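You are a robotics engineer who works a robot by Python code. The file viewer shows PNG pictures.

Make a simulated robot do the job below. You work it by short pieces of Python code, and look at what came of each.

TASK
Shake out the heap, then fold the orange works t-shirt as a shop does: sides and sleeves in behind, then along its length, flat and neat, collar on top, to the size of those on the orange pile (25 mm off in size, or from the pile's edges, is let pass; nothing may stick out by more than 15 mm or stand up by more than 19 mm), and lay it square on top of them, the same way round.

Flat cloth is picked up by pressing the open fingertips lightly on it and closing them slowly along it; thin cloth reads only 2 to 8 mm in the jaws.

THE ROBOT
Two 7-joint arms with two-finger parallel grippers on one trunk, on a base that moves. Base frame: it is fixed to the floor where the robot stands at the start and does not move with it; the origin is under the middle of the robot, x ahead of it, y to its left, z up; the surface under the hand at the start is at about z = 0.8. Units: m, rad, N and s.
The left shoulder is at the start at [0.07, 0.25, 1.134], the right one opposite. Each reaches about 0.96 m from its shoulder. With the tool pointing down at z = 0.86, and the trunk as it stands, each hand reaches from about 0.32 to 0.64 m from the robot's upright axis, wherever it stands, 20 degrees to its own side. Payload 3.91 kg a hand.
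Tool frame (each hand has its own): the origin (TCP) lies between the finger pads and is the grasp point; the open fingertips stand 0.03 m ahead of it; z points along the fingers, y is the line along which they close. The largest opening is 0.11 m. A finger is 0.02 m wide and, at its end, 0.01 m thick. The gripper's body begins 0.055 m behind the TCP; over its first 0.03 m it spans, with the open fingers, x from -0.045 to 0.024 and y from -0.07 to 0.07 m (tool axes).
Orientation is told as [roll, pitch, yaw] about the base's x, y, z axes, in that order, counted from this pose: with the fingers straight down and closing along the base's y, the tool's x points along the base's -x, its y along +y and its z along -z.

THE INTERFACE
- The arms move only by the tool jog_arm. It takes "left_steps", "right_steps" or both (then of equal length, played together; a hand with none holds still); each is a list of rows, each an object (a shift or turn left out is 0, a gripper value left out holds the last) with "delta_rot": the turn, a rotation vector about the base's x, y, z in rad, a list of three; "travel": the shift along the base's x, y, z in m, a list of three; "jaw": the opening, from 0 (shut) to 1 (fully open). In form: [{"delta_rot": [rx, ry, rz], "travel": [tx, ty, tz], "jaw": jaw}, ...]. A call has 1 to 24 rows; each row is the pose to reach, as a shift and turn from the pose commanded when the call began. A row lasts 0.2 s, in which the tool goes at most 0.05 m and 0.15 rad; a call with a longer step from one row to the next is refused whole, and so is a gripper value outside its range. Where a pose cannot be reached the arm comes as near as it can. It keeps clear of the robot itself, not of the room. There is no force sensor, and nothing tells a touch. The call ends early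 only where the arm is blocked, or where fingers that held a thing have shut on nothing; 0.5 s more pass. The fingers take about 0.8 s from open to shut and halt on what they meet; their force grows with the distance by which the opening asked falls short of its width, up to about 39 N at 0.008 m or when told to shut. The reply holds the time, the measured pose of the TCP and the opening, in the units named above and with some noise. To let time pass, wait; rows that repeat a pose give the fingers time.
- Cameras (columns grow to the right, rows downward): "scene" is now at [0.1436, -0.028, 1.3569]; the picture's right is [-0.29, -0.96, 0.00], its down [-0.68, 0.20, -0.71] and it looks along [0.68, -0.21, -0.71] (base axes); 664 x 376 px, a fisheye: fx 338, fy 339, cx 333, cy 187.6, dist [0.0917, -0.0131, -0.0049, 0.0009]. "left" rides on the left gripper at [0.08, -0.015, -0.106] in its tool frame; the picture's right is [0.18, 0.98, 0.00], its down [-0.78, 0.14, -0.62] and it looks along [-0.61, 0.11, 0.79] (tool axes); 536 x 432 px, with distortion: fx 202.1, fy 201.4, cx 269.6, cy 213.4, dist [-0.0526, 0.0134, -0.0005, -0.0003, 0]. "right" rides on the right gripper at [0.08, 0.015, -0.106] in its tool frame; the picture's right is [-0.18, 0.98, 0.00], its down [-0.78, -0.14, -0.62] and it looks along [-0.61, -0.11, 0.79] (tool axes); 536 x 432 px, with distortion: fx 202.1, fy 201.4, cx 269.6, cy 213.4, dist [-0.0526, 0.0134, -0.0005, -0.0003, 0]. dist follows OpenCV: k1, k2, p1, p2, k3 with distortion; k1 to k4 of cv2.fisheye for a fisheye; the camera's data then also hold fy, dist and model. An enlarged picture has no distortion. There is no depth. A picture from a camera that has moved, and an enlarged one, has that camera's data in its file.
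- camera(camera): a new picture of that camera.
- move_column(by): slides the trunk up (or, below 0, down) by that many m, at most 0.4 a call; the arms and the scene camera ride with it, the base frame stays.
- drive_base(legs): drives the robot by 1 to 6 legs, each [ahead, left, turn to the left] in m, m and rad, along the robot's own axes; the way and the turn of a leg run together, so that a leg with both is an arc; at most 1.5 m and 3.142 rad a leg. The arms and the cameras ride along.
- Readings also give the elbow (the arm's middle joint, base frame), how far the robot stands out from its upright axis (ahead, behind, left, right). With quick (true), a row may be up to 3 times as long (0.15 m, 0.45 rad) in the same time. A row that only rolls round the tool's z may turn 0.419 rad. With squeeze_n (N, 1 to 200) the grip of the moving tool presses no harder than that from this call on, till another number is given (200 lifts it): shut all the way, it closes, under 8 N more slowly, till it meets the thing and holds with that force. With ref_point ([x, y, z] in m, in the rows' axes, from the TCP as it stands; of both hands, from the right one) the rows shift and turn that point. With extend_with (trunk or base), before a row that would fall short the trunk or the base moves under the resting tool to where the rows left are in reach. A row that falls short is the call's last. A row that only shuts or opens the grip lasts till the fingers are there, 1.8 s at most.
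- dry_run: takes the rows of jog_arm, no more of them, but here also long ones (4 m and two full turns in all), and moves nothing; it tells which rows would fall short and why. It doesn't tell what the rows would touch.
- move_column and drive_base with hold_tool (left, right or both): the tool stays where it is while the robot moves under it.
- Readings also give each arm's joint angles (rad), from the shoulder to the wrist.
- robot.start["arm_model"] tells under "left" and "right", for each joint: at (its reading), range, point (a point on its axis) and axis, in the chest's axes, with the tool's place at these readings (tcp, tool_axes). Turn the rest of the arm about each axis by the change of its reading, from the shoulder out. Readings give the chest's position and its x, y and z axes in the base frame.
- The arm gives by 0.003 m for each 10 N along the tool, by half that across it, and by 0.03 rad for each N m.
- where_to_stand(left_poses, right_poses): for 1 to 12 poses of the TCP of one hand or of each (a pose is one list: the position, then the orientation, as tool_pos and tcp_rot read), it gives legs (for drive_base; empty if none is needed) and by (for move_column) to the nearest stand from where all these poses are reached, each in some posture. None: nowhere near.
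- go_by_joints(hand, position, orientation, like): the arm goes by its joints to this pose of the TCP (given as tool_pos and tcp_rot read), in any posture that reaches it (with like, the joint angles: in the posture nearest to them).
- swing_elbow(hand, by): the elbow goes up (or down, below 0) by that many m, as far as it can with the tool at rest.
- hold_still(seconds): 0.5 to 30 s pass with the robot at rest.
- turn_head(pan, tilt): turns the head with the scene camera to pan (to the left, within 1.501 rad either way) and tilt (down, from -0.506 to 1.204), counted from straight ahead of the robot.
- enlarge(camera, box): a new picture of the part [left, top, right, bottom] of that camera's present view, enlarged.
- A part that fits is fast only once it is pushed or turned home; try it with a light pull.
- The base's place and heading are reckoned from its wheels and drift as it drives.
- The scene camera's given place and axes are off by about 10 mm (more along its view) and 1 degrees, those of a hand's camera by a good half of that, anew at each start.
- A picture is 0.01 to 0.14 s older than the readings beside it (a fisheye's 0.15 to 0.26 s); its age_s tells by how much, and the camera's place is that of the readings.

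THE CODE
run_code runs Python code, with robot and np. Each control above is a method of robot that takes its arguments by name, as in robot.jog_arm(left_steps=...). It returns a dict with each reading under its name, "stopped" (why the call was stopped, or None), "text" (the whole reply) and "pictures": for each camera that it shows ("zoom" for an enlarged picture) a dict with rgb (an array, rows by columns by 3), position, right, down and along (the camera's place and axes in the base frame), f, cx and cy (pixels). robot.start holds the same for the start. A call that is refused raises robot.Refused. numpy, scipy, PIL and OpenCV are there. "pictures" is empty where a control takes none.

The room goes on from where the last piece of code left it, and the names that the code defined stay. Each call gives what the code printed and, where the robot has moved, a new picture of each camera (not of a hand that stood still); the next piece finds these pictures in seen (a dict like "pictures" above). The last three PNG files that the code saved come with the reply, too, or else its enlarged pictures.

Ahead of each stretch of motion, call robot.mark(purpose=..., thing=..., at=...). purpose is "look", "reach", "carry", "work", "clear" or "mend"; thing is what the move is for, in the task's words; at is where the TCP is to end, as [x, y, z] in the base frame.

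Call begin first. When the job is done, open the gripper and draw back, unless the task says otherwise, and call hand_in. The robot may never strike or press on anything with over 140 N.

Request:
begin()

```text
The code runs in /workdir/runs/start0.
time_s: 0.0
left_tool_pos: [0.6273, 0.1212, 1.1112]
left_tcp_rot: [0.003, 0.002, 0.01]
left_gripper_width: 0.1101
left_joint angles: [1.897, 0.494, -1.613, 1.496, 1.847, -1.705, 1.025]
left_elbow: [0.4131, 0.4218, 1.2489]
right_tool_pos: [0.4816, -0.3235, 1.0337]
right_tcp_rot: [0.005, -0.007, -0.001]
right_gripper_width: 0.1101
right_joint angles: [1.775, 1.157, -1.548, 2.089, -1.401, 1.702, -2.196]
right_elbow: [0.2449, -0.6079, 1.1712]
trunk travel left (down, up): [-0.569, 0.371]
robot x, y, heading: [0.0014, -0.0038, 0.001]
stands out: [0.68, 0.29, 0.49, 0.68]
chest position: [0.0044, -0.0009, 1.1336]
chest axes: [[1.0, 0.0, -0.0039], [0.0, 1.0, 0.0009], [0.0039, -0.0009, 1.0]]
head pan, tilt: [-0.295, 0.78]
at 0 s; pictures: scene, right, left
```

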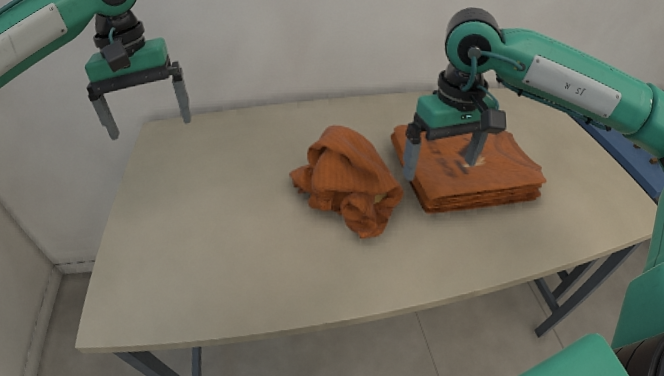

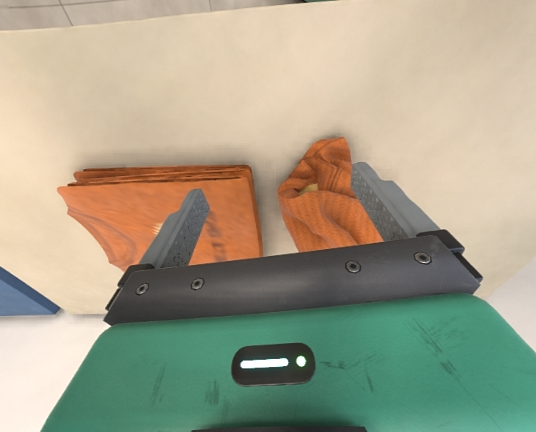

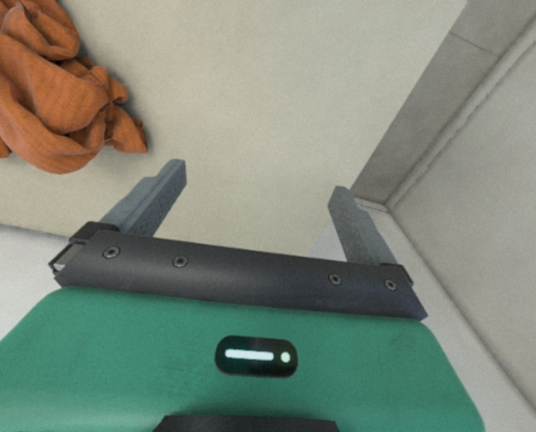

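```python
import os, json
print(robot.start.keys())
print({k:(v if k!='rgb' else v.shape) for k,v in robot.start['pictures']['scene'].items()})
print(robot.start['arm_model'])
r=robot.enlarge(camera='scene', box=[270,100,430,250])
print({k:(v if k!='rgb' else v.shape) for k,v in r['pictures']['zoom'].items()})
r=robot.enlarge(camera='scene', box=[380,100,560,230])
print(r['text'])
```

```text
dict_keys(['stopped', 'text', 'time_s', 'left_tool_pos', 'left_tcp_rot', 'left_gripper_width', 'left_joint angles', 'left_elbow', 'right_tool_pos', 'right_tcp_rot', 'right_gripper_width', 'right_joint angles', 'right_elbow', 'trunk travel left (down, up)', 'robot x, y, heading', 'stands out', 'chest position', 'chest axes', 'head pan, tilt', 'pictures', 'arm_model'])
{'position': array([ 0.1436, -0.028 ,  1.3569]), 'right': array([-2.902e-01, -9.570e-01,  3.000e-04]), 'down': array([-0.6757,  0.2047, -0.7081]), 'along': array([ 0.6776, -0.2057, -0.7061]), 'f': 338.0, 'cx': 333.0, 'cy': 187.6, 'fy': 339.0, 'dist': array([ 0.0917, -0.0131, -0.0049,  0.0009]), 'model': 'fisheye', 'age_s': 0.222, 'rgb': (376, 664, 3)}
{'left': {'at': [1.89717, 0.4941, -1.61286, 1.4954, 1.84691, -1.70466, 1.02416], 'range': [[-1.15192, 2.96706], [-0.40143, 2.56563], [-2.56563, 2.56563], [0.03491, 2.51327], [-2.86234, 2.86234], [-2.00713, 2.00713], [-3.00197, 3.00197]], 'point': [[0.0656, 0.1754, 0.0004], [0.0656, 0.251, 0.0004], [0.1656, 0.3079, 0.0346], [0.408, 0.4232, 0.1167], [0.4859, 0.3344, 0.1383], [0.6175, 0.1227, 0.1724], [0.6179, 0.1228, 0.1174]], 'axis': [[0.0, -1.0, 0.0009], [-0.3242, 0.0008, 0.946], [-0.8328, -0.4746, -0.285], [0.3051, 0.0361, -0.9516], [-0.5233, 0.8413, -0.1358], [-0.8487, -0.5288, -0.0058], [-0.0062, -0.001, 1.0]], 'slides': [False, False, False, False, False, False, False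], 'tcp': [0.6187, 0.1229, -0.0176], 'tool_axes': [[-0.9999, -0.0106, -0.0062], [-0.0106, 0.9999, 0.001], [0.0062, 0.001, -1.0]]}, 'right': {'at': [1.775, 1.15733, -1.54811, 2.08916, -1.40098, 1.7017, -2.19615], 'range': [[-1.15192, 2.96706], [-0.40143, 2.56563], [-2.56563, 2.56563], [0.03491, 2.51327], [-2.86234, 2.86234], [-2.00713, 2.00713], [-3.00197, 3.00197]], 'point': [[0.0656, -0.1734, 0.0007], [0.0656, -0.249, 0.0008], [0.1128, -0.3589, 0.0109], [0.2407, -0.6072, 0.0385], [0.3249, -0.5241, 0.0589], [0.4707, -0.3222, 0.0946], [0.4715, -0.322, 0.0396]], 'axis': [[0.0, -1.0, 0.0009], [0.2066, -0.0009, -0.9784], [0.3931, -0.9157, 0.0838], [-0.2269, -0.0083, 0.9739], [0.5793, 0.8027, 0.1418], [-0.81, 0.5864, -0.0102], [0.0149, 0.0032, -0.9999]], 'slides': [False, False, False, False, False, False, False], 'tcp': [0.4735, -0.3216, -0.0954], 'tool_axes': [[-0.9999, 0.0013, -0.0149], [0.0013, 1.0, 0.0033], [0.0149, 0.0032, -0.9999]]}}
{'position': array([ 0.1436, -0.028 ,  1.3569]), 'right': array([-2.902e-01, -9.570e-01,  3.000e-04]), 'down': array([-0.6757,  0.2047, -0.7081]), 'along': array([ 0.6776, -0.2057, -0.7061]), 'f': 1357.3, 'cx': 259.4, 'cy': 385.2, 'age_s': 0.222, 'rgb': (664, 664, 3)}
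3.10 times; it has an f, cx and cy of its own
at 0 s; pictures: 002_zoom.png, 003_zoom.png
```

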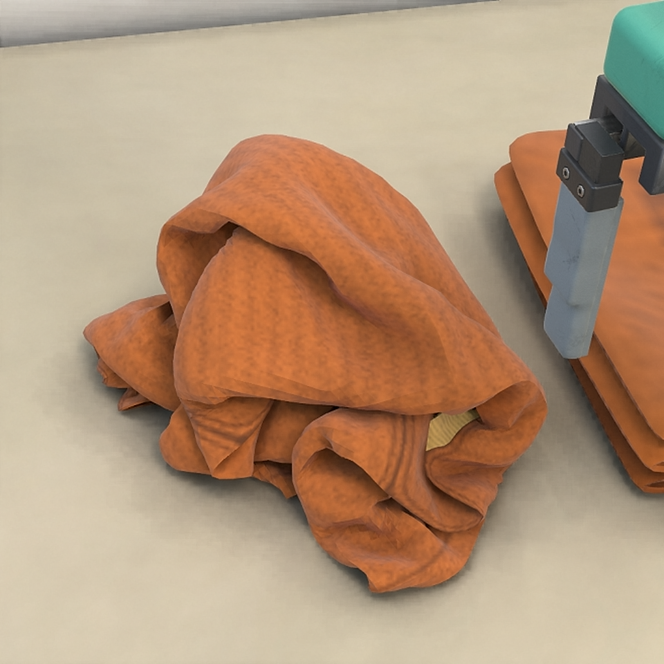

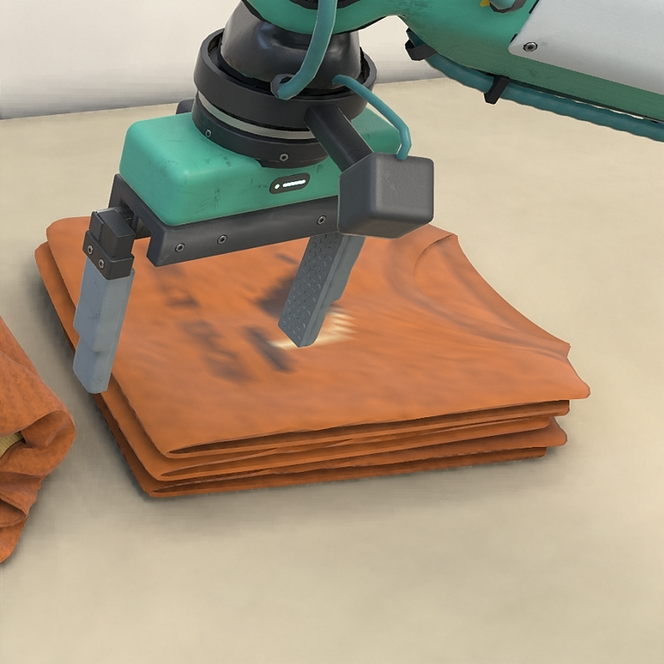

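```python
import cv2
from PIL import Image, ImageDraw
def Kof(c): return np.array([[c['f'],0,c['cx']],[0,c.get('fy',c['f']),c['cy']],[0,0,1.]])
def Rof(c):
    R=np.array([c['right'],c['down'],c['along']],float).T
    u,s,vt=np.linalg.svd(R); return u@vt
def ray(c,uv):
    uv=np.array(uv,float).reshape(-1,1,2); K=Kof(c)
    if c.get('model')=='fisheye':
        n=cv2.fisheye.undistortPoints(uv,K,np.array(c['dist'],float)).reshape(-1,2)
    elif 'dist' in c:
        n=cv2.undistortPointsIter(uv,K,np.array(c['dist'],float),None,None,(3,50,1e-9)).reshape(-1,2)
    else:
        n=(uv.reshape(-1,2)-[c['cx'],c['cy']])/c['f']
    d=np.c_[n,np.ones(len(n))]@Rof(c).T
    return d/np.linalg.norm(d,axis=1)[:,None]
def onz(c,uv,z):
    d=ray(c,uv); p=np.array(c['position'],float)
    t=(z-p[2])/d[:,2]
    return p+d*t[:,None]
def proj(c,P):
    P=np.array(P,float).reshape(-1,3)
    q=(P-np.array(c['position']))@Rof(c)
    K=Kof(c)
    if c.get('model')=='fisheye':
        r=np.hypot(q[:,0],q[:,1]); th=np.arctan2(r,q[:,2]); k=c['dist']
        td=th*(1+k[0]*th**2+k[1]*th**4+k[2]*th**6+k[3]*th**8)
        n=q[:,:2]/np.maximum(r,1e-9)[:,None]*td[:,None]
    else:
        n=q[:,:2]/np.maximum(q[:,2:3],1e-6)
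        if 'dist' in c:
            k=c['dist']; r2=(n**2).sum(1); x,y=n.T
            f=1+k[0]*r2+k[1]*r2**2+k[4]*r2**3
            n=np.c_[x*f+2*k[2]*x*y+k[3]*(r2+2*x*x), y*f+k[2]*(r2+2*y*y)+2*k[3]*x*y]
            n[r2>5]=1e3
    return n*[K[0,0],K[1,1]]+[K[0,2],K[1,2]]
def tri(obs):
    A=np.zeros((3,3));b=np.zeros(3)
    for c,uv in obs:
        d=ray(c,uv)[0];M=np.eye(3)-np.outer(d,d);A+=M;b+=M@np.array(c['position'])
    p=np.linalg.solve(A,b)
    return p,[np.round(proj(c,p)[0]-uv,1) for c,uv in obs]
def ortho(c,z,xr=(0.25,1.15),yr=(-0.9,0.5),s=700,name=None,grid=0.1):
    H=int((xr[1]-xr[0])*s);W=int((yr[1]-yr[0])*s)
    X=xr[1]-np.arange(H)/s;Y=yr[1]-np.arange(W)/s
    XX,YY=np.meshgrid(X,Y,indexing='ij')
    uv=proj(c,np.c_[XX.ravel(),YY.ravel(),np.full(XX.size,z)]).reshape(H,W,2).astype(np.float32)
    im=cv2.remap(np.ascontiguousarray(c['rgb']),uv[...,0],uv[...,1],cv2.INTER_CUBIC)
    if grid:
        ov=im.copy()
        for x in np.arange(np.ceil(xr[0]/grid)*grid,xr[1],grid):
            v=int(round((xr[1]-x)*s));cv2.line(ov,(0,v),(W,v),(0,255,255),1);cv2.putText(im,'%.2f'%x,(2,v-2),0,0.4,(0,0,255),1);cv2.putText(ov,'%.2f'%x,(2,v-2),0,0.4,(0,0,255),1)
        for y in np.arange(np.ceil(yr[0]/grid)*grid,yr[1],grid):
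            u=int(round((yr[1]-y)*s));cv2.line(ov,(u,0),(u,H),(0,255,255),1);cv2.putText(im,'%.2f'%y,(u+2,12),0,0.4,(0,0,255),1);cv2.putText(ov,'%.2f'%y,(u+2,12),0,0.4,(0,0,255),1)
        im=cv2.addWeighted(im,0.7,ov,0.3,0)
    if name: Image.fromarray(im).save(name)
    return im
P0=robot.start['pictures']
ortho(P0['scene'],0.8,name='o_s.png');ortho(P0['right'],0.8,name='o_r.png');ortho(P0['left'],0.8,name='o_l.png')
print(tri([(P0['scene'],(290,174)),(P0['left'],(147,151))]))
print(tri([(P0['scene'],(363,239)),(P0['right'],(345,138))]))
print(tri([(P0['scene'],(546,181)),(P0['right'],(57,189))]))
```

```text
(array([ 0.73406174, -0.1044616 ,  0.82325117]), [array([ 1.2, -2.1]), array([ 2.5, -1.5])])
(array([ 0.52630274, -0.20523047,  0.79771749]), [array([-1.6, -2.1]), array([-1.6, -2.9])])
(array([ 0.50035128, -0.6723471 ,  0.86032687]), [array([ 1.9, -2.4]), array([ 4.6, -2.7])])
at 0 s; pictures: o_s.png, o_r.png, o_l.png
```

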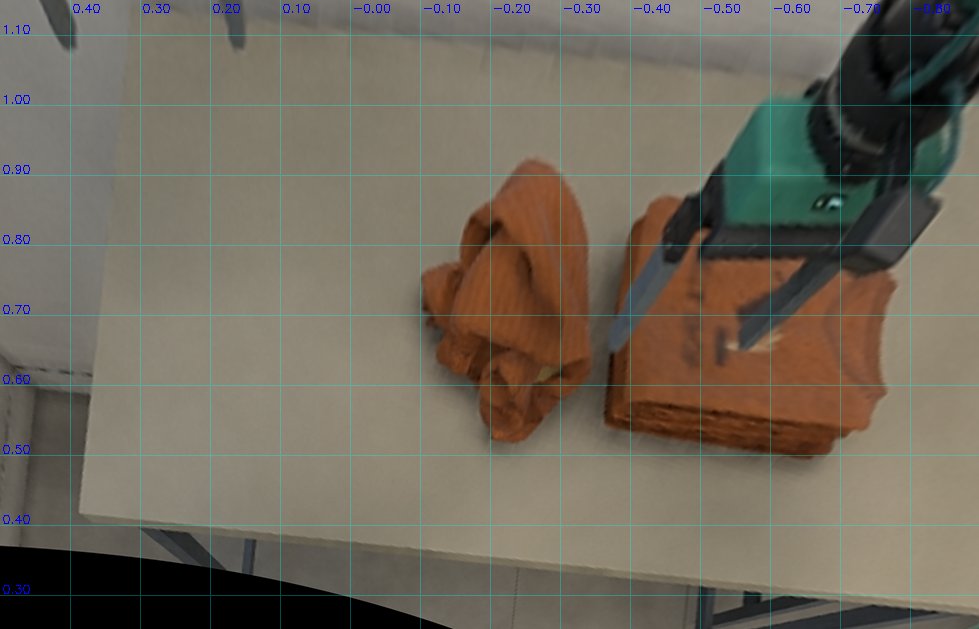

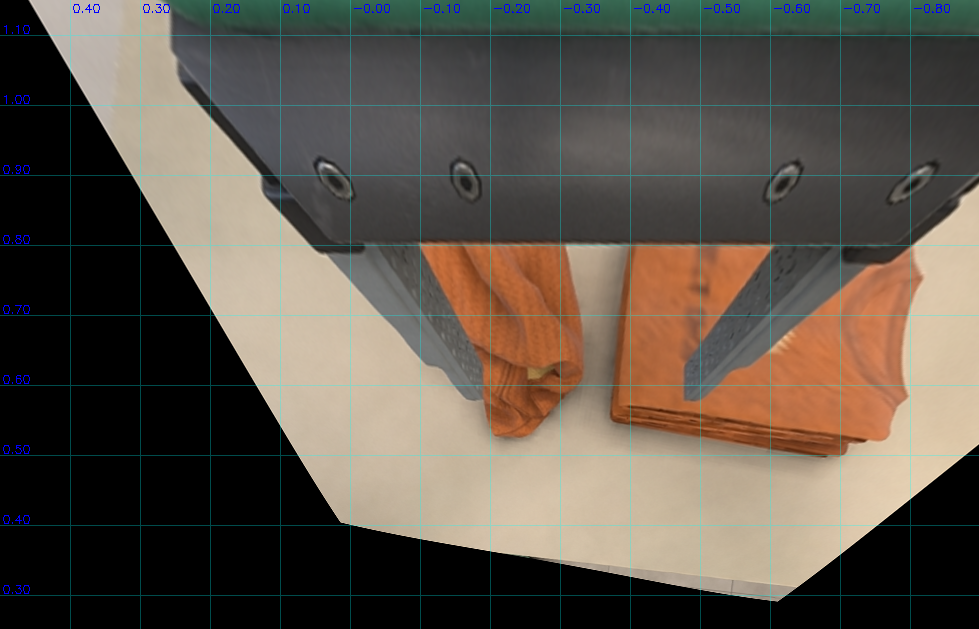

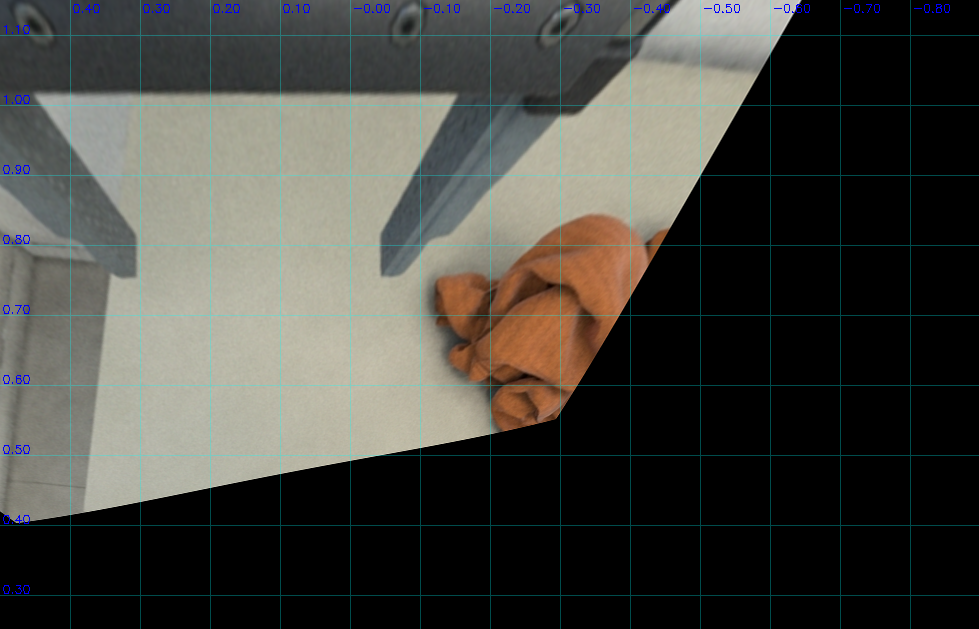

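```python
z1=robot.enlarge(camera='scene', box=[330,175,410,245])['pictures']['zoom']
z2=robot.enlarge(camera='right', box=[265,125,385,255])['pictures']['zoom']
z3=robot.enlarge(camera='left', box=[0,0,170,190])['pictures']['zoom']
```

```text
at 0 s; pictures: 004_zoom.png, 005_zoom.png, 006_zoom.png
```

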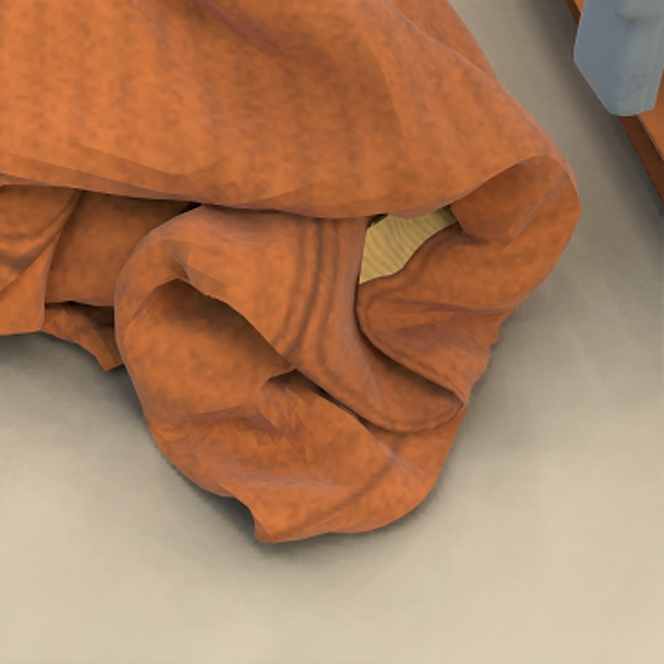

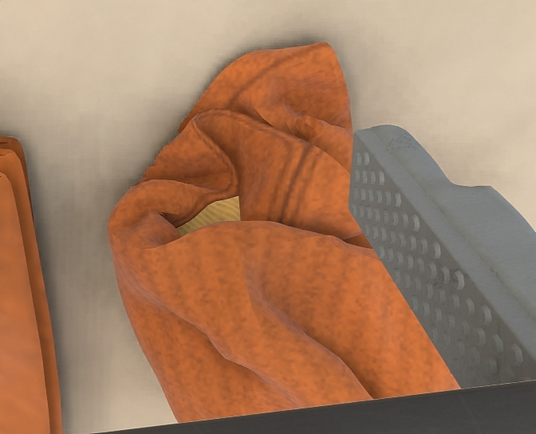

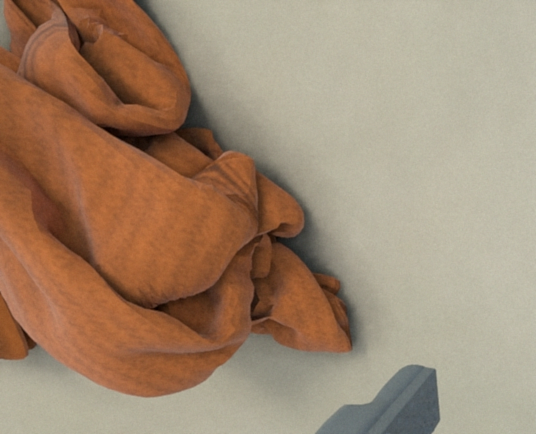

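```python
print('yellow corner',tri([(z1,(360,285)),(z2,(240,196))]))
print('yellow corner2',tri([(z1,(456,222)),(z2,(178,229))]))
print('collar corner',tri([(z1,(464,405)),(z2,(196,116))]))
print('near tip',tri([(z1,(260,541)),(z2,(328,43))]))
z4=robot.enlarge(camera='scene', box=[352,185,402,215])['pictures']['zoom']
z5=robot.enlarge(camera='scene', box=[520,80,664,230])['pictures']['zoom']
z6=robot.enlarge(camera='right', box=[40,150,280,290])['pictures']['zoom']
```

```text
yellow corner (array([ 0.59407669, -0.25648301,  0.81646426]), [array([ -8.6, -14.4]), array([-3.7, -8.1])])
yellow corner2 (array([ 0.60713314, -0.29249109,  0.81962517]), [array([ -8.5, -14.5]), array([-3.7, -8.1])])
collar corner (array([ 0.55300698, -0.27481356,  0.79899842]), [array([-6.7, -7.9]), array([-2.9, -4.7])])
near tip (array([ 0.52966265, -0.20369471,  0.79097646]), [array([-6.1, -7.7]), array([-2.6, -4.7])])
at 0 s; pictures: 007_zoom.png, 008_zoom.png, 009_zoom.png
```

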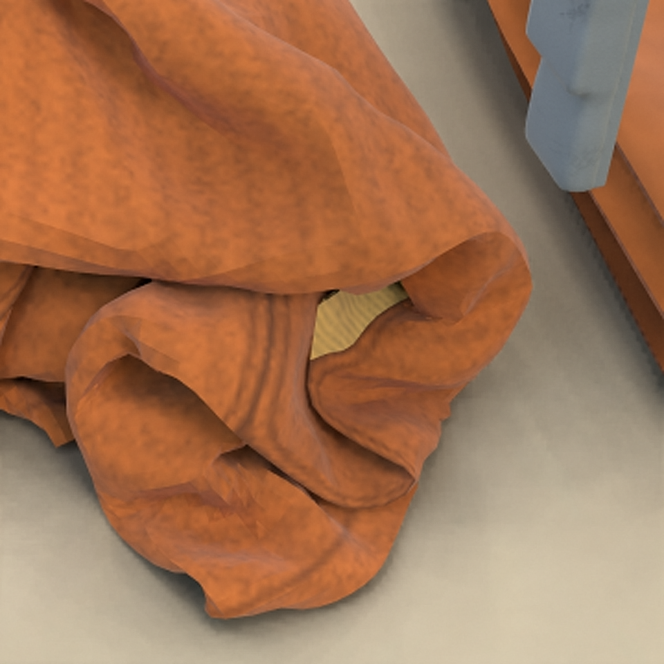

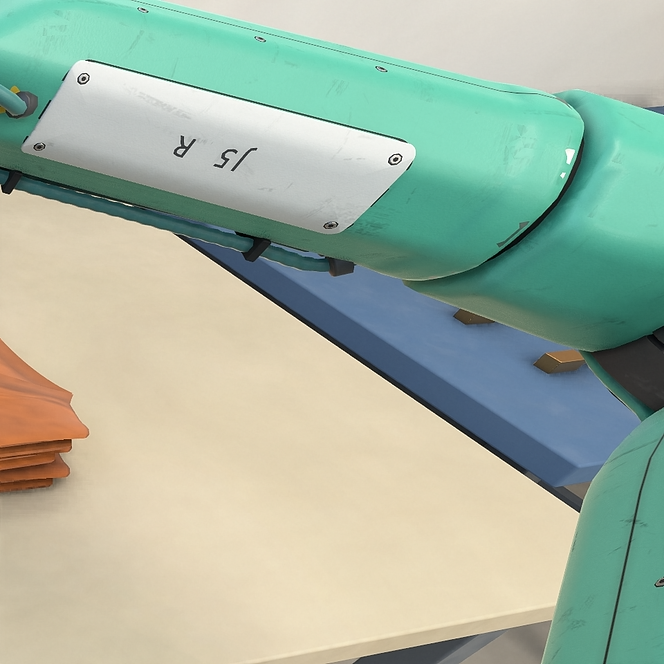

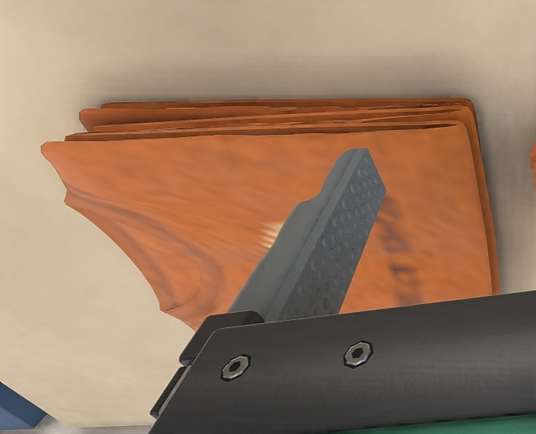

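```python
from scipy.spatial.transform import Rotation as Ro, Slerp
robot.mark(purpose='look', thing='table edge and room in front of the base', at=robot.start['right_tool_pos'])
r=robot.turn_head(pan=-0.08,tilt=1.1)
print(r['text'])
P1=robot.camera(camera='scene')['pictures']['scene']
print({k:v for k,v in P1.items() if k!='rgb'})
for h in ['left','right']:
    s=1 if h=='left' else -1
    p=np.array(robot.start[h+'_tool_pos'])
    for tgt in [(0.75,0.25*s,0.83),(0.8,0.3*s,0.83),(0.3,0.3*s,0.83),(0.7,-0.2*s,0.83),(0.4,-0.3*s,0.83),(0.55,0.2*s,1.55)]:
        d=robot.dry_run(**{h+'_steps':[{'travel':list(np.array(tgt)-p)}]})
        print(h,tgt,d['text'][:400])
```

```text
time_s: 1.2
left_tool_pos: [0.6272, 0.121, 1.1116]
left_tcp_rot: [0.003, 0.002, 0.01]
left_gripper_width: 0.1101
left_joint angles: [1.897, 0.494, -1.613, 1.494, 1.848, -1.707, 1.025]
left_elbow: [0.4131, 0.4218, 1.2489]
right_tool_pos: [0.4821, -0.3231, 1.0336]
right_tcp_rot: [0.005, -0.007, -0.001]
right_gripper_width: 0.1101
right_joint angles: [1.775, 1.155, -1.548, 2.087, -1.4, 1.702, -2.196]
right_elbow: [0.246, -0.608, 1.171]
trunk travel left (down, up): [-0.569, 0.371]
robot x, y, heading: [0.0014, -0.0038, 0.001]
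stands out: [0.68, 0.29, 0.49, 0.68]
chest position: [0.0044, -0.0009, 1.1336]
chest axes: [[1.0, 0.0, -0.0038], [0.0, 1.0, 0.0009], [0.0038, -0.0009, 1.0]]
head pan, tilt: [-0.08, 1.1]
{'position': array([ 0.1249, -0.0068,  1.3309]), 'right': array([-8.060e-02, -9.967e-01, -6.000e-04]), 'down': array([-0.8899,  0.0722, -0.4504]), 'along': array([ 0.449 , -0.0358, -0.8928]), 'f': 338.0, 'cx': 333.0, 'cy': 187.6, 'fy': 339.0, 'dist': array([ 0.0917, -0.0131, -0.0049,  0.0009]), 'model': 'fisheye', 'age_s': 0.205}
left (0.75, 0.25, 0.83) every row is in reach
left (0.8, 0.3, 0.83) every row is in reach
left (0.3, 0.3, 0.83) left hand would fall short: row 1 (row 1: joint 4 at its end (1 is at the shoulder); short by 0.047 m and 0.0 rad; the last pose is in reach with the trunk moved by 0.05 m; with extend_with the robot looks for a place from which the rows are in reach)
left (0.7, -0.2, 0.83) left hand would fall short: row 1 (row 1: joint 2 at its end (1 is at the shoulder); short by 0.025 m and 0.0 rad; no clear posture reaches the last pose from here; it does with the base 0.1 m ahead and 0.0 to the left; it does with the tool turned by [0.0, -0.524, 0.0] rad about the base axes; with extend_with the robot looks for a place from which the rows are in reach)
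left (0.4, -0.3, 0.83) left hand would fall short: row 1 (row 1: the arm would meet the other arm; short by 0.111 m and 0.0 rad; no clear posture reaches the last pose from here; it does with the base 0.0 m ahead and -0.1 to the left; it does with the tool turned by [-0.262, 0.0, 0.0] rad about the base axes; with extend_with the robot looks for a place from which the rows are in reach)
left (0.55, 0.2, 1.55) left hand would fall short: row 1 (row 1: joint 3, 6 at its end (1 is at the shoulder); short by 0.079 m and 0.0 rad; the last pose is in reach with the trunk moved by 0.1 m; with extend_with the robot looks for a place from which the rows are in reach)
right (0.75, -0.25, 0.83) every row is in reach
right (0.8, -0.3, 0.83) every row is in reach
right (0.3, -0.3, 0.83) right hand would fall short: row 1 (row 1: joint 4 at its end (1 is at the shoulder); short by 0.052 m and 0.0 rad; the last pose is in reach with the trunk moved by 0.05 m; with extend_with the robot looks for a place from which the rows are in reach)
right (0.7, 0.2, 0.83) right hand would fall short: row 1 (row 1: the arm would meet the other arm; short by 0.222 m and 0.0 rad; no clear posture reaches the last pose from here; it does with the base 0.1 m ahead and 0.0 to the left; it does with the tool turned by [0.367, -0.367, 0.0] rad about the base axes; with extend_with the robot looks for a place from which the rows are in reach)
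right (0.4, 0.3, 0.83) right hand would fall short: row 1 (row 1: joint 2 at its end (1 is at the shoulder); short by 0.004 m and 0.0 rad; no clear posture reaches the last pose from here; it does with the base 0.071 m ahead and 0.071 to the left; it does with the tool turned by [0.192, 0.192, 0.0] rad about the base axes; with extend_with the robot looks for a place from which the rows are in reach)
right (0.55, -0.2, 1.55) right hand would fall short: row 1 (row 1: joint 3, 6 at its end (1 is at the shoulder); short by 0.068 m and 0.0 rad; the last pose is in reach with the trunk moved by 0.1 m; with extend_with the robot looks for a place from which the rows are in reach)
at 1 s; pictures: scene
```

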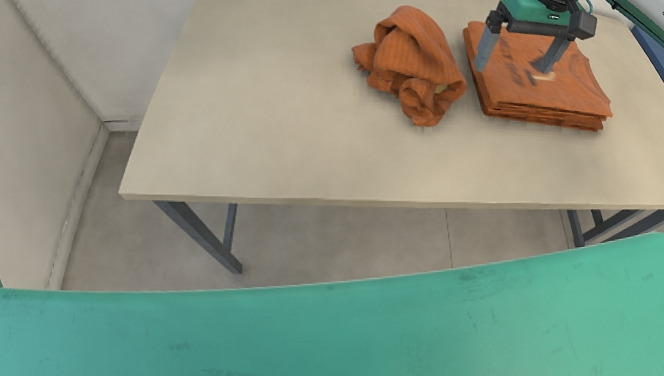

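```python
print('leg',onz(P1,[(240,272),(580,246)],0))
print('wall',onz(P1,[(108,130),(62,288),(135,131)],0))
print('table',onz(P1,[(119,193),(300,198),(500,201),(660,203),(196,3)],0.8))
print('table0',onz(P0['scene'],[(75,347),(144,122),(300,322),(500,280),(640,242),(350,97),(580,122)],0.8))
print(tri([(P0['scene'],(75,347)),(P1,(119,193))]))
AM=robot.start['arm_model']
def fk(h,q):
    m=AM[h]; R=np.eye(3); t=np.zeros(3); pts=[]
    for i in range(7):
        a=np.array(m['axis'][i]);a=a/np.linalg.norm(a);p=np.array(m['point'][i])
        pts.append(R@p+t)
        Ri=Ro.from_rotvec(a*(q[i]-m['at'][i])).as_matrix()
        t=R@(p-Ri@p)+t; R=R@Ri
    return R@np.array(m['tcp'])+t, R@np.array(m['tool_axes']).T, np.array(pts)
for h in ['left','right']:
    print(h, np.round(fk(h,np.zeros(7))[2],3), fk(h,np.zeros(7))[0])
```

```text
leg [[ 0.44507485  0.3450013   0.        ]
 [ 0.39720577 -1.18563834  0.        ]]
wall [[1.2509158  1.15539459 0.        ]
 [0.38164612 1.22178759 0.        ]
 [1.21778834 0.97048486 0.        ]]
table [[ 0.413798    0.38651844  0.8       ]
 [ 0.37641514  0.03067656  0.8       ]
 [ 0.33977453 -0.33103883  0.8       ]
 [ 0.29316104 -0.76309065  0.8       ]
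 [ 1.01750737  0.31840323  0.8       ]]
table0 [[ 0.41827921  0.38661289  0.8       ]
 [ 1.14366034  0.30966002  0.8       ]
 [ 0.38212767 -0.0411952   0.8       ]
 [ 0.33938745 -0.42859906  0.8       ]
 [ 0.27399016 -0.86529393  0.8       ]
 [ 1.06208029 -0.36476063  0.8       ]
 [ 0.73825036 -1.12068997  0.8       ]]
(array([0.4604246 , 0.45011416, 0.71443294]), [array([0.1, 0. ]), array([-0.1, -0. ])])
left [[ 0.066  0.175  0.   ]
 [ 0.066  0.251  0.   ]
 [ 0.066  0.251 -0.12 ]
 [ 0.087  0.251 -0.4  ]
 [ 0.068  0.251 -0.518]
 [ 0.068  0.25  -0.77 ]
 [ 0.069  0.25  -0.825]] [ 0.06919147  0.25011664 -0.95969915]
right [[ 0.066 -0.173  0.001]
 [ 0.066 -0.249  0.001]
 [ 0.066 -0.249 -0.119]
 [ 0.087 -0.249 -0.399]
 [ 0.068 -0.249 -0.518]
 [ 0.069 -0.25  -0.769]
 [ 0.069 -0.25  -0.824]] [ 0.06933081 -0.2498331  -0.95919405]
at 1 s; pictures: none, as the robot has not moved
```

```python
from scipy.interpolate import PchipInterpolator
R0=np.diag([-1.,1,-1])
def RR(roll=0,pitch=0,yaw=0):  # degrees
    return Ro.from_euler('xyz',[roll,pitch,yaw],degrees=True).as_matrix()@R0
def Rread(e): return Ro.from_euler('xyz',e).as_matrix()@R0
def eul(R): return Ro.from_matrix(R@R0.T).as_euler('xyz')
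last=r
cmd={}
def sync(h,rd=None,jaw=None):
    rd=rd or last
    j=jaw if jaw is not None else cmd.get(h,(0,0,1.0))[2]
    cmd[h]=(np.array(rd[h+'_tool_pos'],float),Rread(rd[h+'_tcp_rot']),j)
sync('left');sync('right')
LOG=[]
def status(rd=None):
    rd=rd or last
    for h in ['left','right']:
        p=np.array(rd[h+'_tool_pos']);dR=Ro.from_matrix(Rread(rd[h+'_tcp_rot'])@cmd[h][1].T).as_rotvec()
        print(h,p,'rpy',np.round(np.degrees(rd[h+'_tcp_rot']),1),'err mm',np.round((p-cmd[h][0])*1000,1),'rot',np.round(dR,3),'w',rd[h+'_gripper_width'],'q',rd[h+'_joint angles'],'elb',rd[h+'_elbow'])
    print('t',rd['time_s'],'stopped',rd['stopped'],'base',rd['robot x, y, heading'],'chest',rd['chest position'])
def dense(h,wps,start=None,N=200):
    # wps: list of (p,R,jaw); None keeps the last. returns arrays on common parameter 0..len(wps)
    p,R,j=start or cmd[h]; Ps=[p];Rs=[R];Js=[j]
    for w in wps:
        w=list(w)+[None]*(3-len(w))
        Ps.append(np.array(w[0],float) if w[0] is not None else Ps[-1]);Rs.append(w[1] if w[1] is not None else Rs[-1]);Js.append(w[2] if w[2] is not None else Js[-1])
    k=np.arange(len(Ps)); 
    f=PchipInterpolator(k,np.array(Ps)) if len(Ps)>2 else (lambda s: Ps[0]+np.outer(s,Ps[1]-Ps[0]))
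    sl=Slerp(k,Ro.from_matrix(np.array(Rs)))
    return lambda s:(f(s),sl(s),np.interp(s,k,Js))
def plan(left=None,right=None,v=0.04,w=0.12,ease=True,n=None):
    fs={h:dense(h,x) for h,x in (('left',left),('right',right)) if x}
    m=len(left or right); S=np.linspace(0,m,200*m+1); c=np.zeros(len(S)-1)+1e-6
    for h,f in fs.items():
        P,R,J=f(S)
        c=np.maximum(c,np.linalg.norm(np.diff(P,axis=0),axis=1)/v)
        c=np.maximum(c,(R[1:]*R[:-1].inv()).magnitude()/w)
        c=np.maximum(c,np.abs(np.diff(J))/0.35)
    C=np.r_[0,np.cumsum(c)]
    if n is None: n=max(1,int(np.ceil(C[-1]+(1.0 if ease and C[-1]>1 else 0))))
    st=np.ones(n)
    if ease and n>=3: st[0]=0.55;st[-1]=0.45
    s=np.interp(np.cumsum(st)/st.sum()*C[-1],C,S); s[-1]=m
    out={}
    for h,f in fs.items():
        P,R,J=f(s); out[h]=[(P[i],R[i].as_matrix(),float(J[i])) for i in range(n)]
    return out
def torows(h,poses,base=None):
    p0,Rb,_=base or cmd[h]
    return [{'travel':[float(x) for x in p-p0],'delta_rot':[float(x) for x in Ro.from_matrix(R@Rb.T).as_rotvec()],'jaw':float(np.clip(j,0,1))} for p,R,j in poses]
def dry(pl):
    n=len(next(iter(pl.values()))); idx=np.unique(np.linspace(0,n-1,min(n,24)).round().astype(int))
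    t=robot.dry_run(**{h+'_steps':torows(h,[x[i] for i in idx]) for h,x in pl.items()})['text']
    return t
def run(pl,check=True,**kw):
    global last
    n=len(next(iter(pl.values())))
    if check:
        t=dry(pl)
        if 'every row is in reach' not in t or 'fall short' in t:
            print('DRY:',t); raise RuntimeError('not reachable')
    nch=int(np.ceil(n/24)); sz=int(np.ceil(n/nch))
    for a in range(0,n,sz):
        ch={h:x[a:a+sz] for h,x in pl.items()}
        last=robot.jog_arm(**{h+'_steps':torows(h,x) for h,x in ch.items()},**kw)
        LOG.append(last)
        for h,x in ch.items(): cmd[h]=x[-1]
        if last['stopped']:
            print('STOPPED',last['text']); raise RuntimeError('stopped')
    return last
def go(left=None,right=None,v=0.04,w=0.12,n=None,ease=True,check=True,**kw):
    return run(plan(left,right,v,w,ease,n),check=check,**kw)
def J(wd): return wd/0.11
def pic(c): return robot.camera(camera=c)['pictures'][c]
def zoom(c,box): return robot.enlarge(camera=c,box=[int(b) for b in box])['pictures']['zoom']
robot.mark(purpose='reach',thing='orange t-shirt, by the collar',at=[0.553,-0.255,0.835])
go(right=[([0.553,-0.255,0.92],RR(yaw=-45),J(0.07))])
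status()
A1=last['pictures']; print(A1.keys())
```

```text
left [0.6271 0.1213 1.1117] rpy [0.2 0.1 0.6] err mm [-0.1  0.3  0.1] rot [0. 0. 0.] w 0.1101 q [1.895, 0.494, -1.613, 1.497, 1.847, -1.703, 1.026] elb [0.4131, 0.4219, 1.2499]
right [ 0.5512 -0.2544  0.9214] rpy [  0.1  -0.1 -44.9] err mm [-1.8  0.6  1.4] rot [ 0.    -0.003  0.001] w 0.0701 q [1.595, 0.911, -1.66, 1.915, -1.587, 1.497, -1.354] elb [0.331, -0.554, 1.1401]
t 4.0 stopped None base [0.0014, -0.0038, 0.001] chest [0.0046, -0.0007, 1.1351]
dict_keys([])
at 4 s; pictures: scene, right
```

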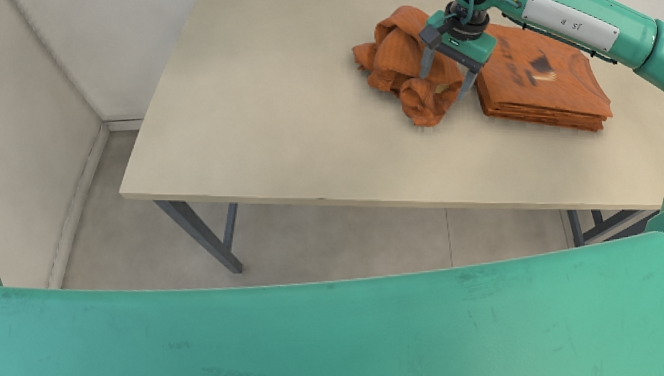

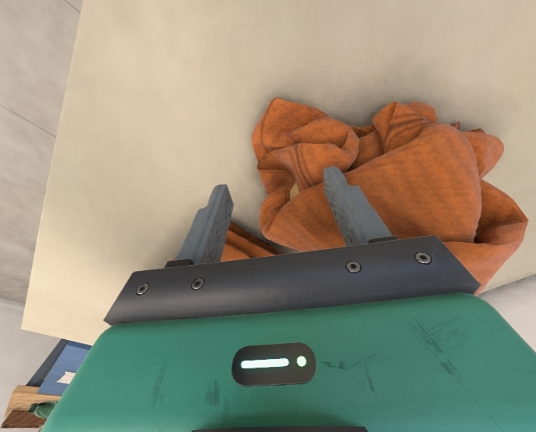

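```python
A1=dict(seen)
za=zoom('right',[235,85,375,245])
zb=zoom('scene',[465,10,625,140])
zc=zoom('scene',[385,40,495,135])
print({k:v for k,v in za.items() if k!='rgb'})
```

```text
{'position': array([ 0.506 , -0.1881,  1.0268]), 'right': array([0.8215, 0.5701, 0.0014]), 'down': array([ 0.4482, -0.6475,  0.6163]), 'along': array([ 0.3523, -0.5057, -0.7875]), 'f': 531.3, 'cx': 171.3, 'cy': 349.2, 'age_s': 0.045}
at 4 s; pictures: 028_zoom.png, 029_zoom.png, 030_zoom.png
```

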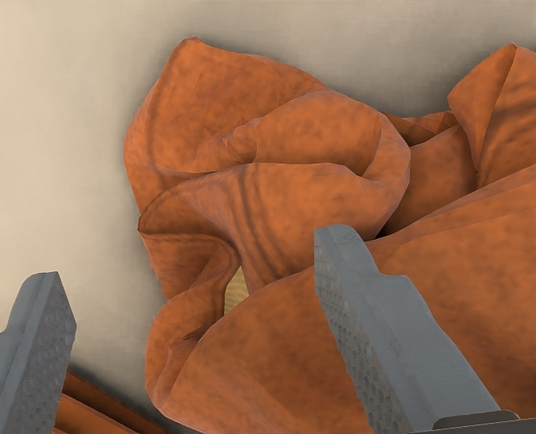

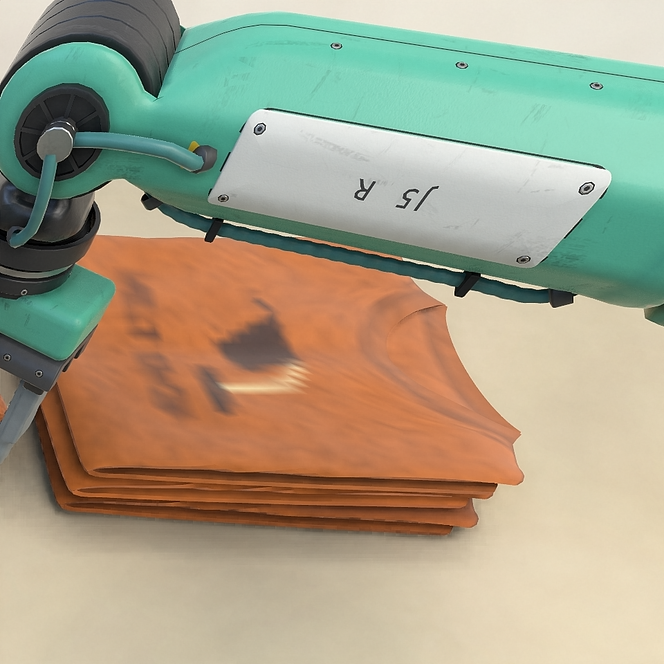

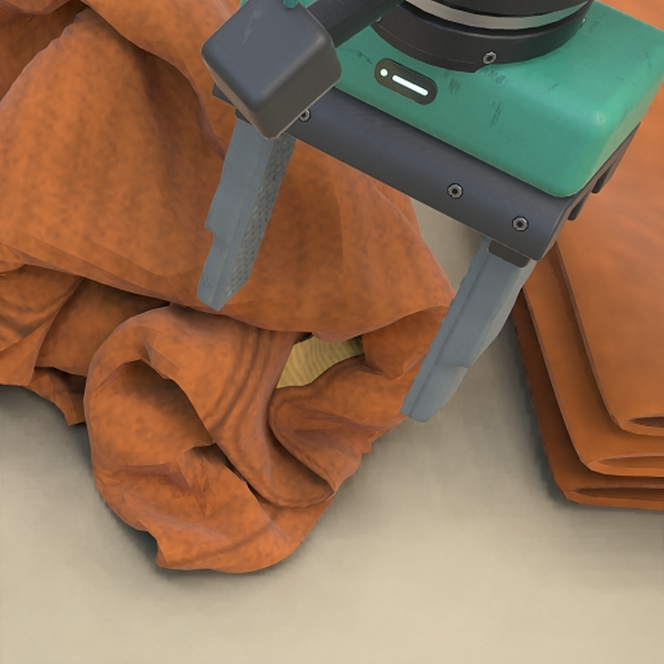

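```python
for c,P in [(za,'za'),(zc,'zc')]:
    p=np.array(last['right_tool_pos']);R=Rread(last['right_tcp_rot'])
    pts=[p+R@np.array([x,s*y,0.03]) for s in (-1,1) for y in (0.035,0.045) for x in (-0.01,0.01)]
    im=c['rgb'].copy()
    for uv in proj(c,pts): cv2.circle(im,tuple(int(round(t)) for t in uv),2,(0,255,0),-1)
    Image.fromarray(im).save('f_%s.png'%P)
print(tri([(z2,(328,43)),(za,(192,38))]))
print(tri([(z2,(196,116)),(za,(138,228))]))
print(tri([(z2,(240,196)),(za,(241,265))]))
print(tri([(z1,(260,541)),(za,(192,38))]))
print(tri([(z1,(464,405)),(za,(138,228))]))
```

```text
(array([ 0.52827242, -0.20739189,  0.80522216]), [array([-1.6,  2.8]), array([-1.4, -4.3])])
(array([ 0.54925583, -0.27600962,  0.81753162]), [array([-0.9,  3.2]), array([-1.9, -3.4])])
(array([ 0.58858389, -0.25825329,  0.83644329]), [array([-0.3,  2. ]), array([-1.4, -2.2])])
(array([ 0.53257445, -0.2088853 ,  0.78145232]), [array([5.6, 0.2]), array([ 3.3, -2.6])])
(array([ 0.55612335, -0.2833533 ,  0.79155687]), [array([12.9, -6. ]), array([ 4.8, -7.5])])
at 4 s; pictures: f_za.png, f_zc.png
```

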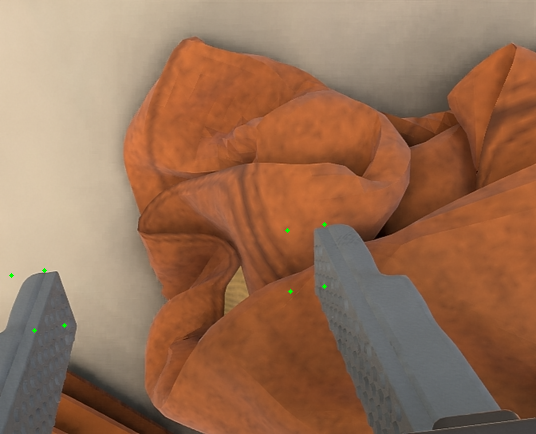

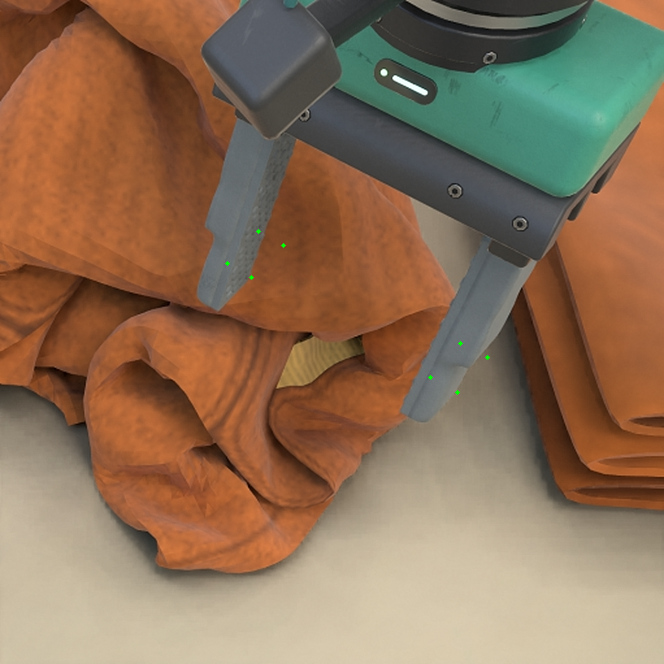

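```python
print(sorted(os.listdir('.')))
im=Image.open('003_zoom.png'); print(im.info)
zl=zoom('left',[130,140,390,260])
zr=zoom('right',[170,150,390,260])
for nm,c,bx in [('a',P0['scene'],(90,95,200,150)),('b',P0['scene'],(390,130,500,190))]:
    Image.fromarray(c['rgb']).crop(bx).resize(((bx[2]-bx[0])*8,(bx[3]-bx[1])*8),Image.BICUBIC).save('c_%s.png'%nm)
Image.fromarray(zl['rgb']).save('c_l.png')
```

```text
['.link', '.mark', '.new', '.shown', 'f_za.png', 'f_zc.png', 'now.json', 'o_l.png', 'o_r.png', 'o_s.png', 'pics', 'printed.txt']
Traceback (most recent call last):
  File "code10", line 3, in <module>
    im=Image.open('003_zoom.png'); print(im.info)
FileNotFoundError: [Errno 2] No such file or directory: '003_zoom.png'
at 4 s; pictures: none, as the robot has not moved
```

```python
print(sorted(os.listdir('pics')))
zl=zoom('left',[130,140,390,260])
for nm,c,bx in [('a',P0['scene'],(90,95,200,150)),('b',P0['scene'],(390,130,500,190))]:
    Image.fromarray(c['rgb']).crop(bx).resize(((bx[2]-bx[0])*8,(bx[3]-bx[1])*8),Image.BICUBIC).save('c_%s.png'%nm)
Image.fromarray(zl['rgb']).resize((1072,zl['rgb'].shape[0]*2),Image.BICUBIC).save('c_l.png')
print(zl['rgb'].shape)
```

```text
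['000_left.json', '000_left.png', '000_right.json', '000_right.png', '000_scene.json', '000_scene.png', '001_left.json', '001_left.png', '001_right.json', '001_right.png', '001_scene.json', '001_scene.png', '002_zoom.json', '002_zoom.png', '003_zoom.json', '003_zoom.png', '004_zoom.json', '004_zoom.png', '005_zoom.json', '005_zoom.png', '006_zoom.json', '006_zoom.png', '007_zoom.json', '007_zoom.png', '008_zoom.json', '008_zoom.png', '009_zoom.json', '009_zoom.png', '011_scene.json', '011_scene.png', '024_left.json', '024_left.png', '024_right.json', '024_right.png', '024_scene.json', '024_scene.png', '027_left.json', '027_left.png', '027_right.json', '027_right.png', '027_scene.json', '027_scene.png', '028_zoom.json', '028_zoom.png', '029_zoom.json', '029_zoom.png', '030_zoom.json', '030_zoom.png']
(434, 536, 3)
at 4 s; pictures: c_a.png, c_b.png, c_l.png
```

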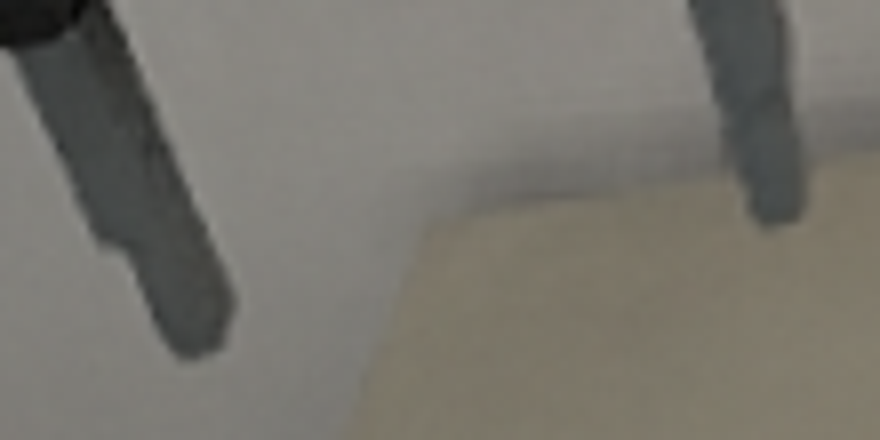

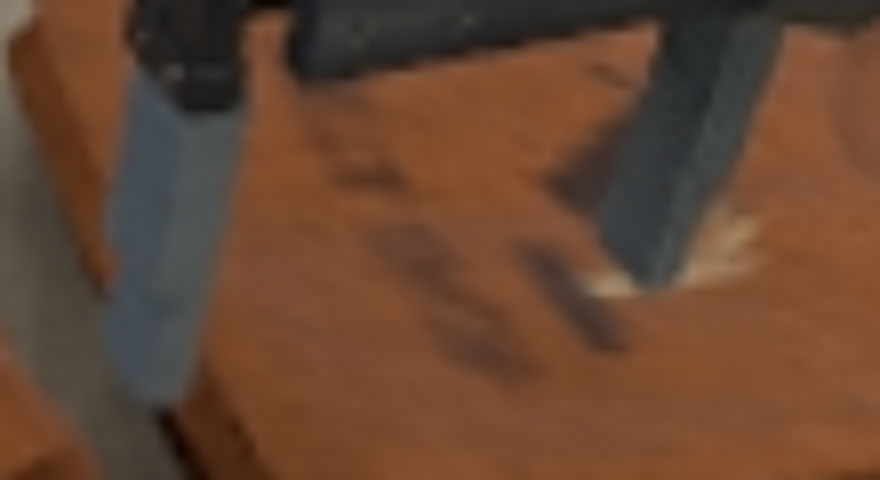

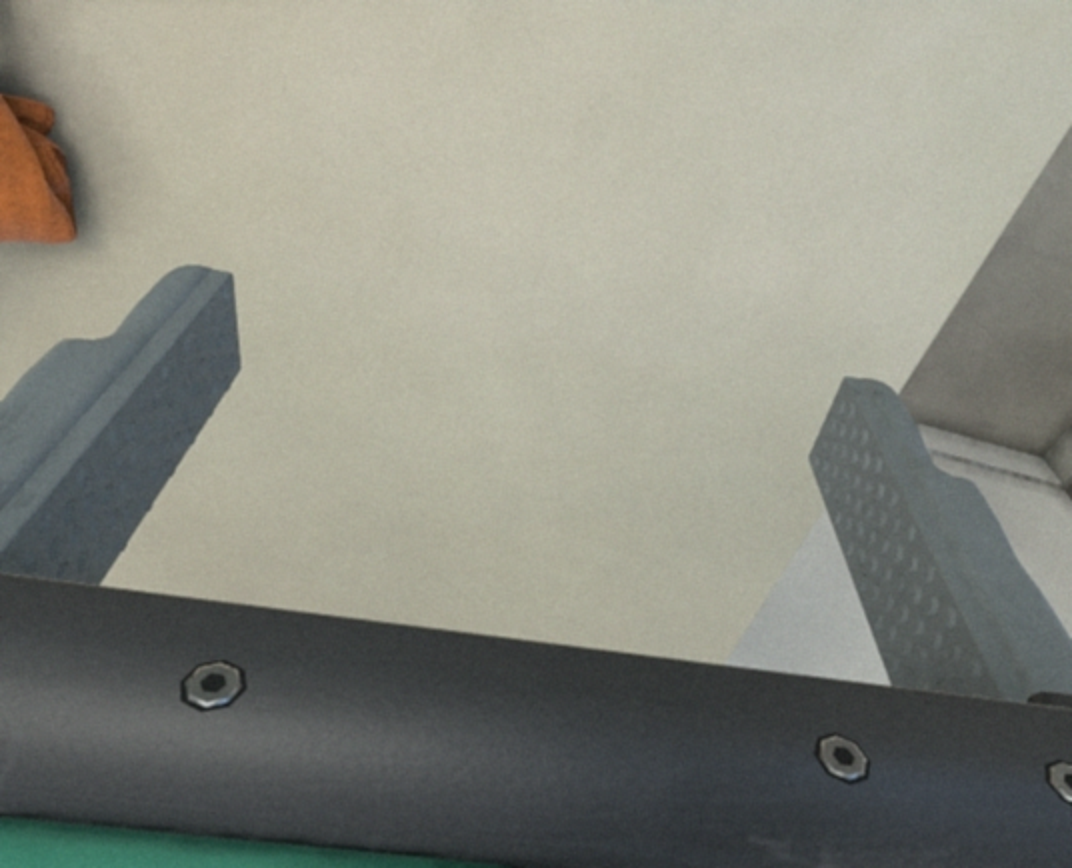

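```python
from scipy.optimize import least_squares
def loadpic(n):
    d=json.load(open('pics/%s.json'%n)); d['rgb']=np.array(Image.open('pics/%s.png'%n).convert('RGB')); return d
z002=loadpic('002_zoom');z003=loadpic('003_zoom'); print({k:v for k,v in z003.items() if k!='rgb'})
CAL={k:np.zeros(6) for k in ('scene','left','right')}
def cor(c,name,x=None):
    x=CAL[name] if x is None else x
    R=Rof(c); R2=R@Ro.from_rotvec(x[3:]).as_matrix()
    d=dict(c); d['position']=np.array(c['position'])+R@x[:3]; d['right'],d['down'],d['along']=R2.T; return d
def tp(rd,h,v): return np.array(rd[h+'_tool_pos'])+Rread(rd[h+'_tcp_rot'])@np.array(v)
S0=robot.start; S1=last
known=[] # (pic,name,uv,P,sigma_m)
def K_(c,n,uv,rd,h,v,s): known.append((c,n,uv,tp(rd,h,v),s))
for uv,v in [((57,272),(.01,-.035,.03)),((75,328),(-.01,-.035,.03)),((314,229),(.01,.035,.03))]: K_(za,'right',uv,S1,'right',v,.001)
for uv,v in [((352,131),(.01,.055,.03)),((350,207),(-.01,.055,.03))]: K_(z2,'right',uv,S0,'right',v,.001)
for uv,v in [((367,149),(.01,-.055,.03)),((386,192),(-.01,-.055,.03))]: K_(z6,'right',uv,S0,'right',v,.001)
for uv,v in [((116,137),(.01,-.055,.03)),((120.5,183.5),(-.01,-.055,.03)),((422.5,189),(.01,.055,.03)),((404.5,228.5),(-.01,.055,.03))]: K_(zl,'left',uv,S1,'left',v,.001)
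for uv,v in [((299,347),(.01,-.055,.03)),((278,325),(-.01,-.055,.03)),((107,390),(.01,.055,.03))]: K_(z003,'scene',uv,S0,'right',v,.003)
for uv,v in [((217,309),(.01,.035,.03)),((249,278),(-.01,.035,.03)),((401,410),(.01,-.035,.03))]: K_(zc,'scene',uv,S1,'right',v,.003)
for uv,v in [((118,137.9),(.01,.055,.03)),((183.9,122.3),(.01,-.055,.03))]: K_(P0['scene'],'scene',uv,S0,'left',v,.003)
tracks={'tip':[(z1,'scene',(260,541)),(z2,'right',(328,43)),(za,'right',(192,38)),(zc,'scene',(160,568))],
'collar':[(z1,'scene',(464,405)),(z2,'right',(196,116)),(za,'right',(138,228)),(zc,'scene',(334,492))],
'ltip':[(z002,'scene',(84,331)),(z3,'left',(351,349))],
'pileC':[(z003,'scene',(590,395)),(z6,'right',(41,150)),(zb,'scene',(523,480))],
'pileN':[(z003,'scene',(569,345)),(z6,'right',(65,203)),(zb,'scene',(520,432))],
'pileF':[(z003,'scene',(457,236)),(z6,'right',(161,310)),(zb,'scene',(447,306))]}
def edgepts(c,p0,p1,n=8,hw=5):
    g=cv2.GaussianBlur(c['rgb'].astype(np.float32),(0,0),0.7); p0=np.array(p0,float);p1=np.array(p1,float)
    d=(p1-p0)/np.linalg.norm(p1-p0);nn=np.array([-d[1],d[0]]);out=[]
    for t in np.linspace(0,1,n):
        s=np.arange(-hw,hw+.01,.25);q=p0+t*(p1-p0)+s[:,None]*nn
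        v=sum(cv2.remap(g,(q[:,0]+k*d[0]).astype(np.float32)[None],(q[:,1]+k*d[1]).astype(np.float32)[None],cv2.INTER_LINEAR)[0] for k in (-1,0,1))
        gr=np.linalg.norm(v[2:]-v[:-2],axis=1);out.append(q[1+gr.argmax()])
    return np.array(out)
E=[] # (pic,name,pts,edge)
E.append((P0['right'],'right',edgepts(P0['right'],(10,29),(300,3)),'near'))
E.append((A1['right'],'right',edgepts(A1['right'],(79,10),(26,310)),'near'))
E.append((P0['left'],'left',edgepts(P0['left'],(462,8),(358,183)),'left'))
E.append((P0['scene'],'scene',edgepts(P0['scene'],(78,335),(138,135),hw=6),'left'))
E.append((P1,'scene',edgepts(P1,(123,183),(190,15)),'left'))
E.append((P1,'scene',np.array([(119,193),(300,198),(500,201),(660,203.]) if False else edgepts(P1,(130,193),(650,203),hw=3),'near'))
```

```text
Traceback (most recent call last):
  File "code12", line 42
    E.append((P1,'scene',np.array([(119,193),(300,198),(500,201),(660,203.]) if False else edgepts(P1,(130,193),(650,203),hw=3),'near'))
                                                                          ^
SyntaxError: closing parenthesis ']' does not match opening parenthesis '('
at 4 s; pictures: none, as the robot has not moved
```

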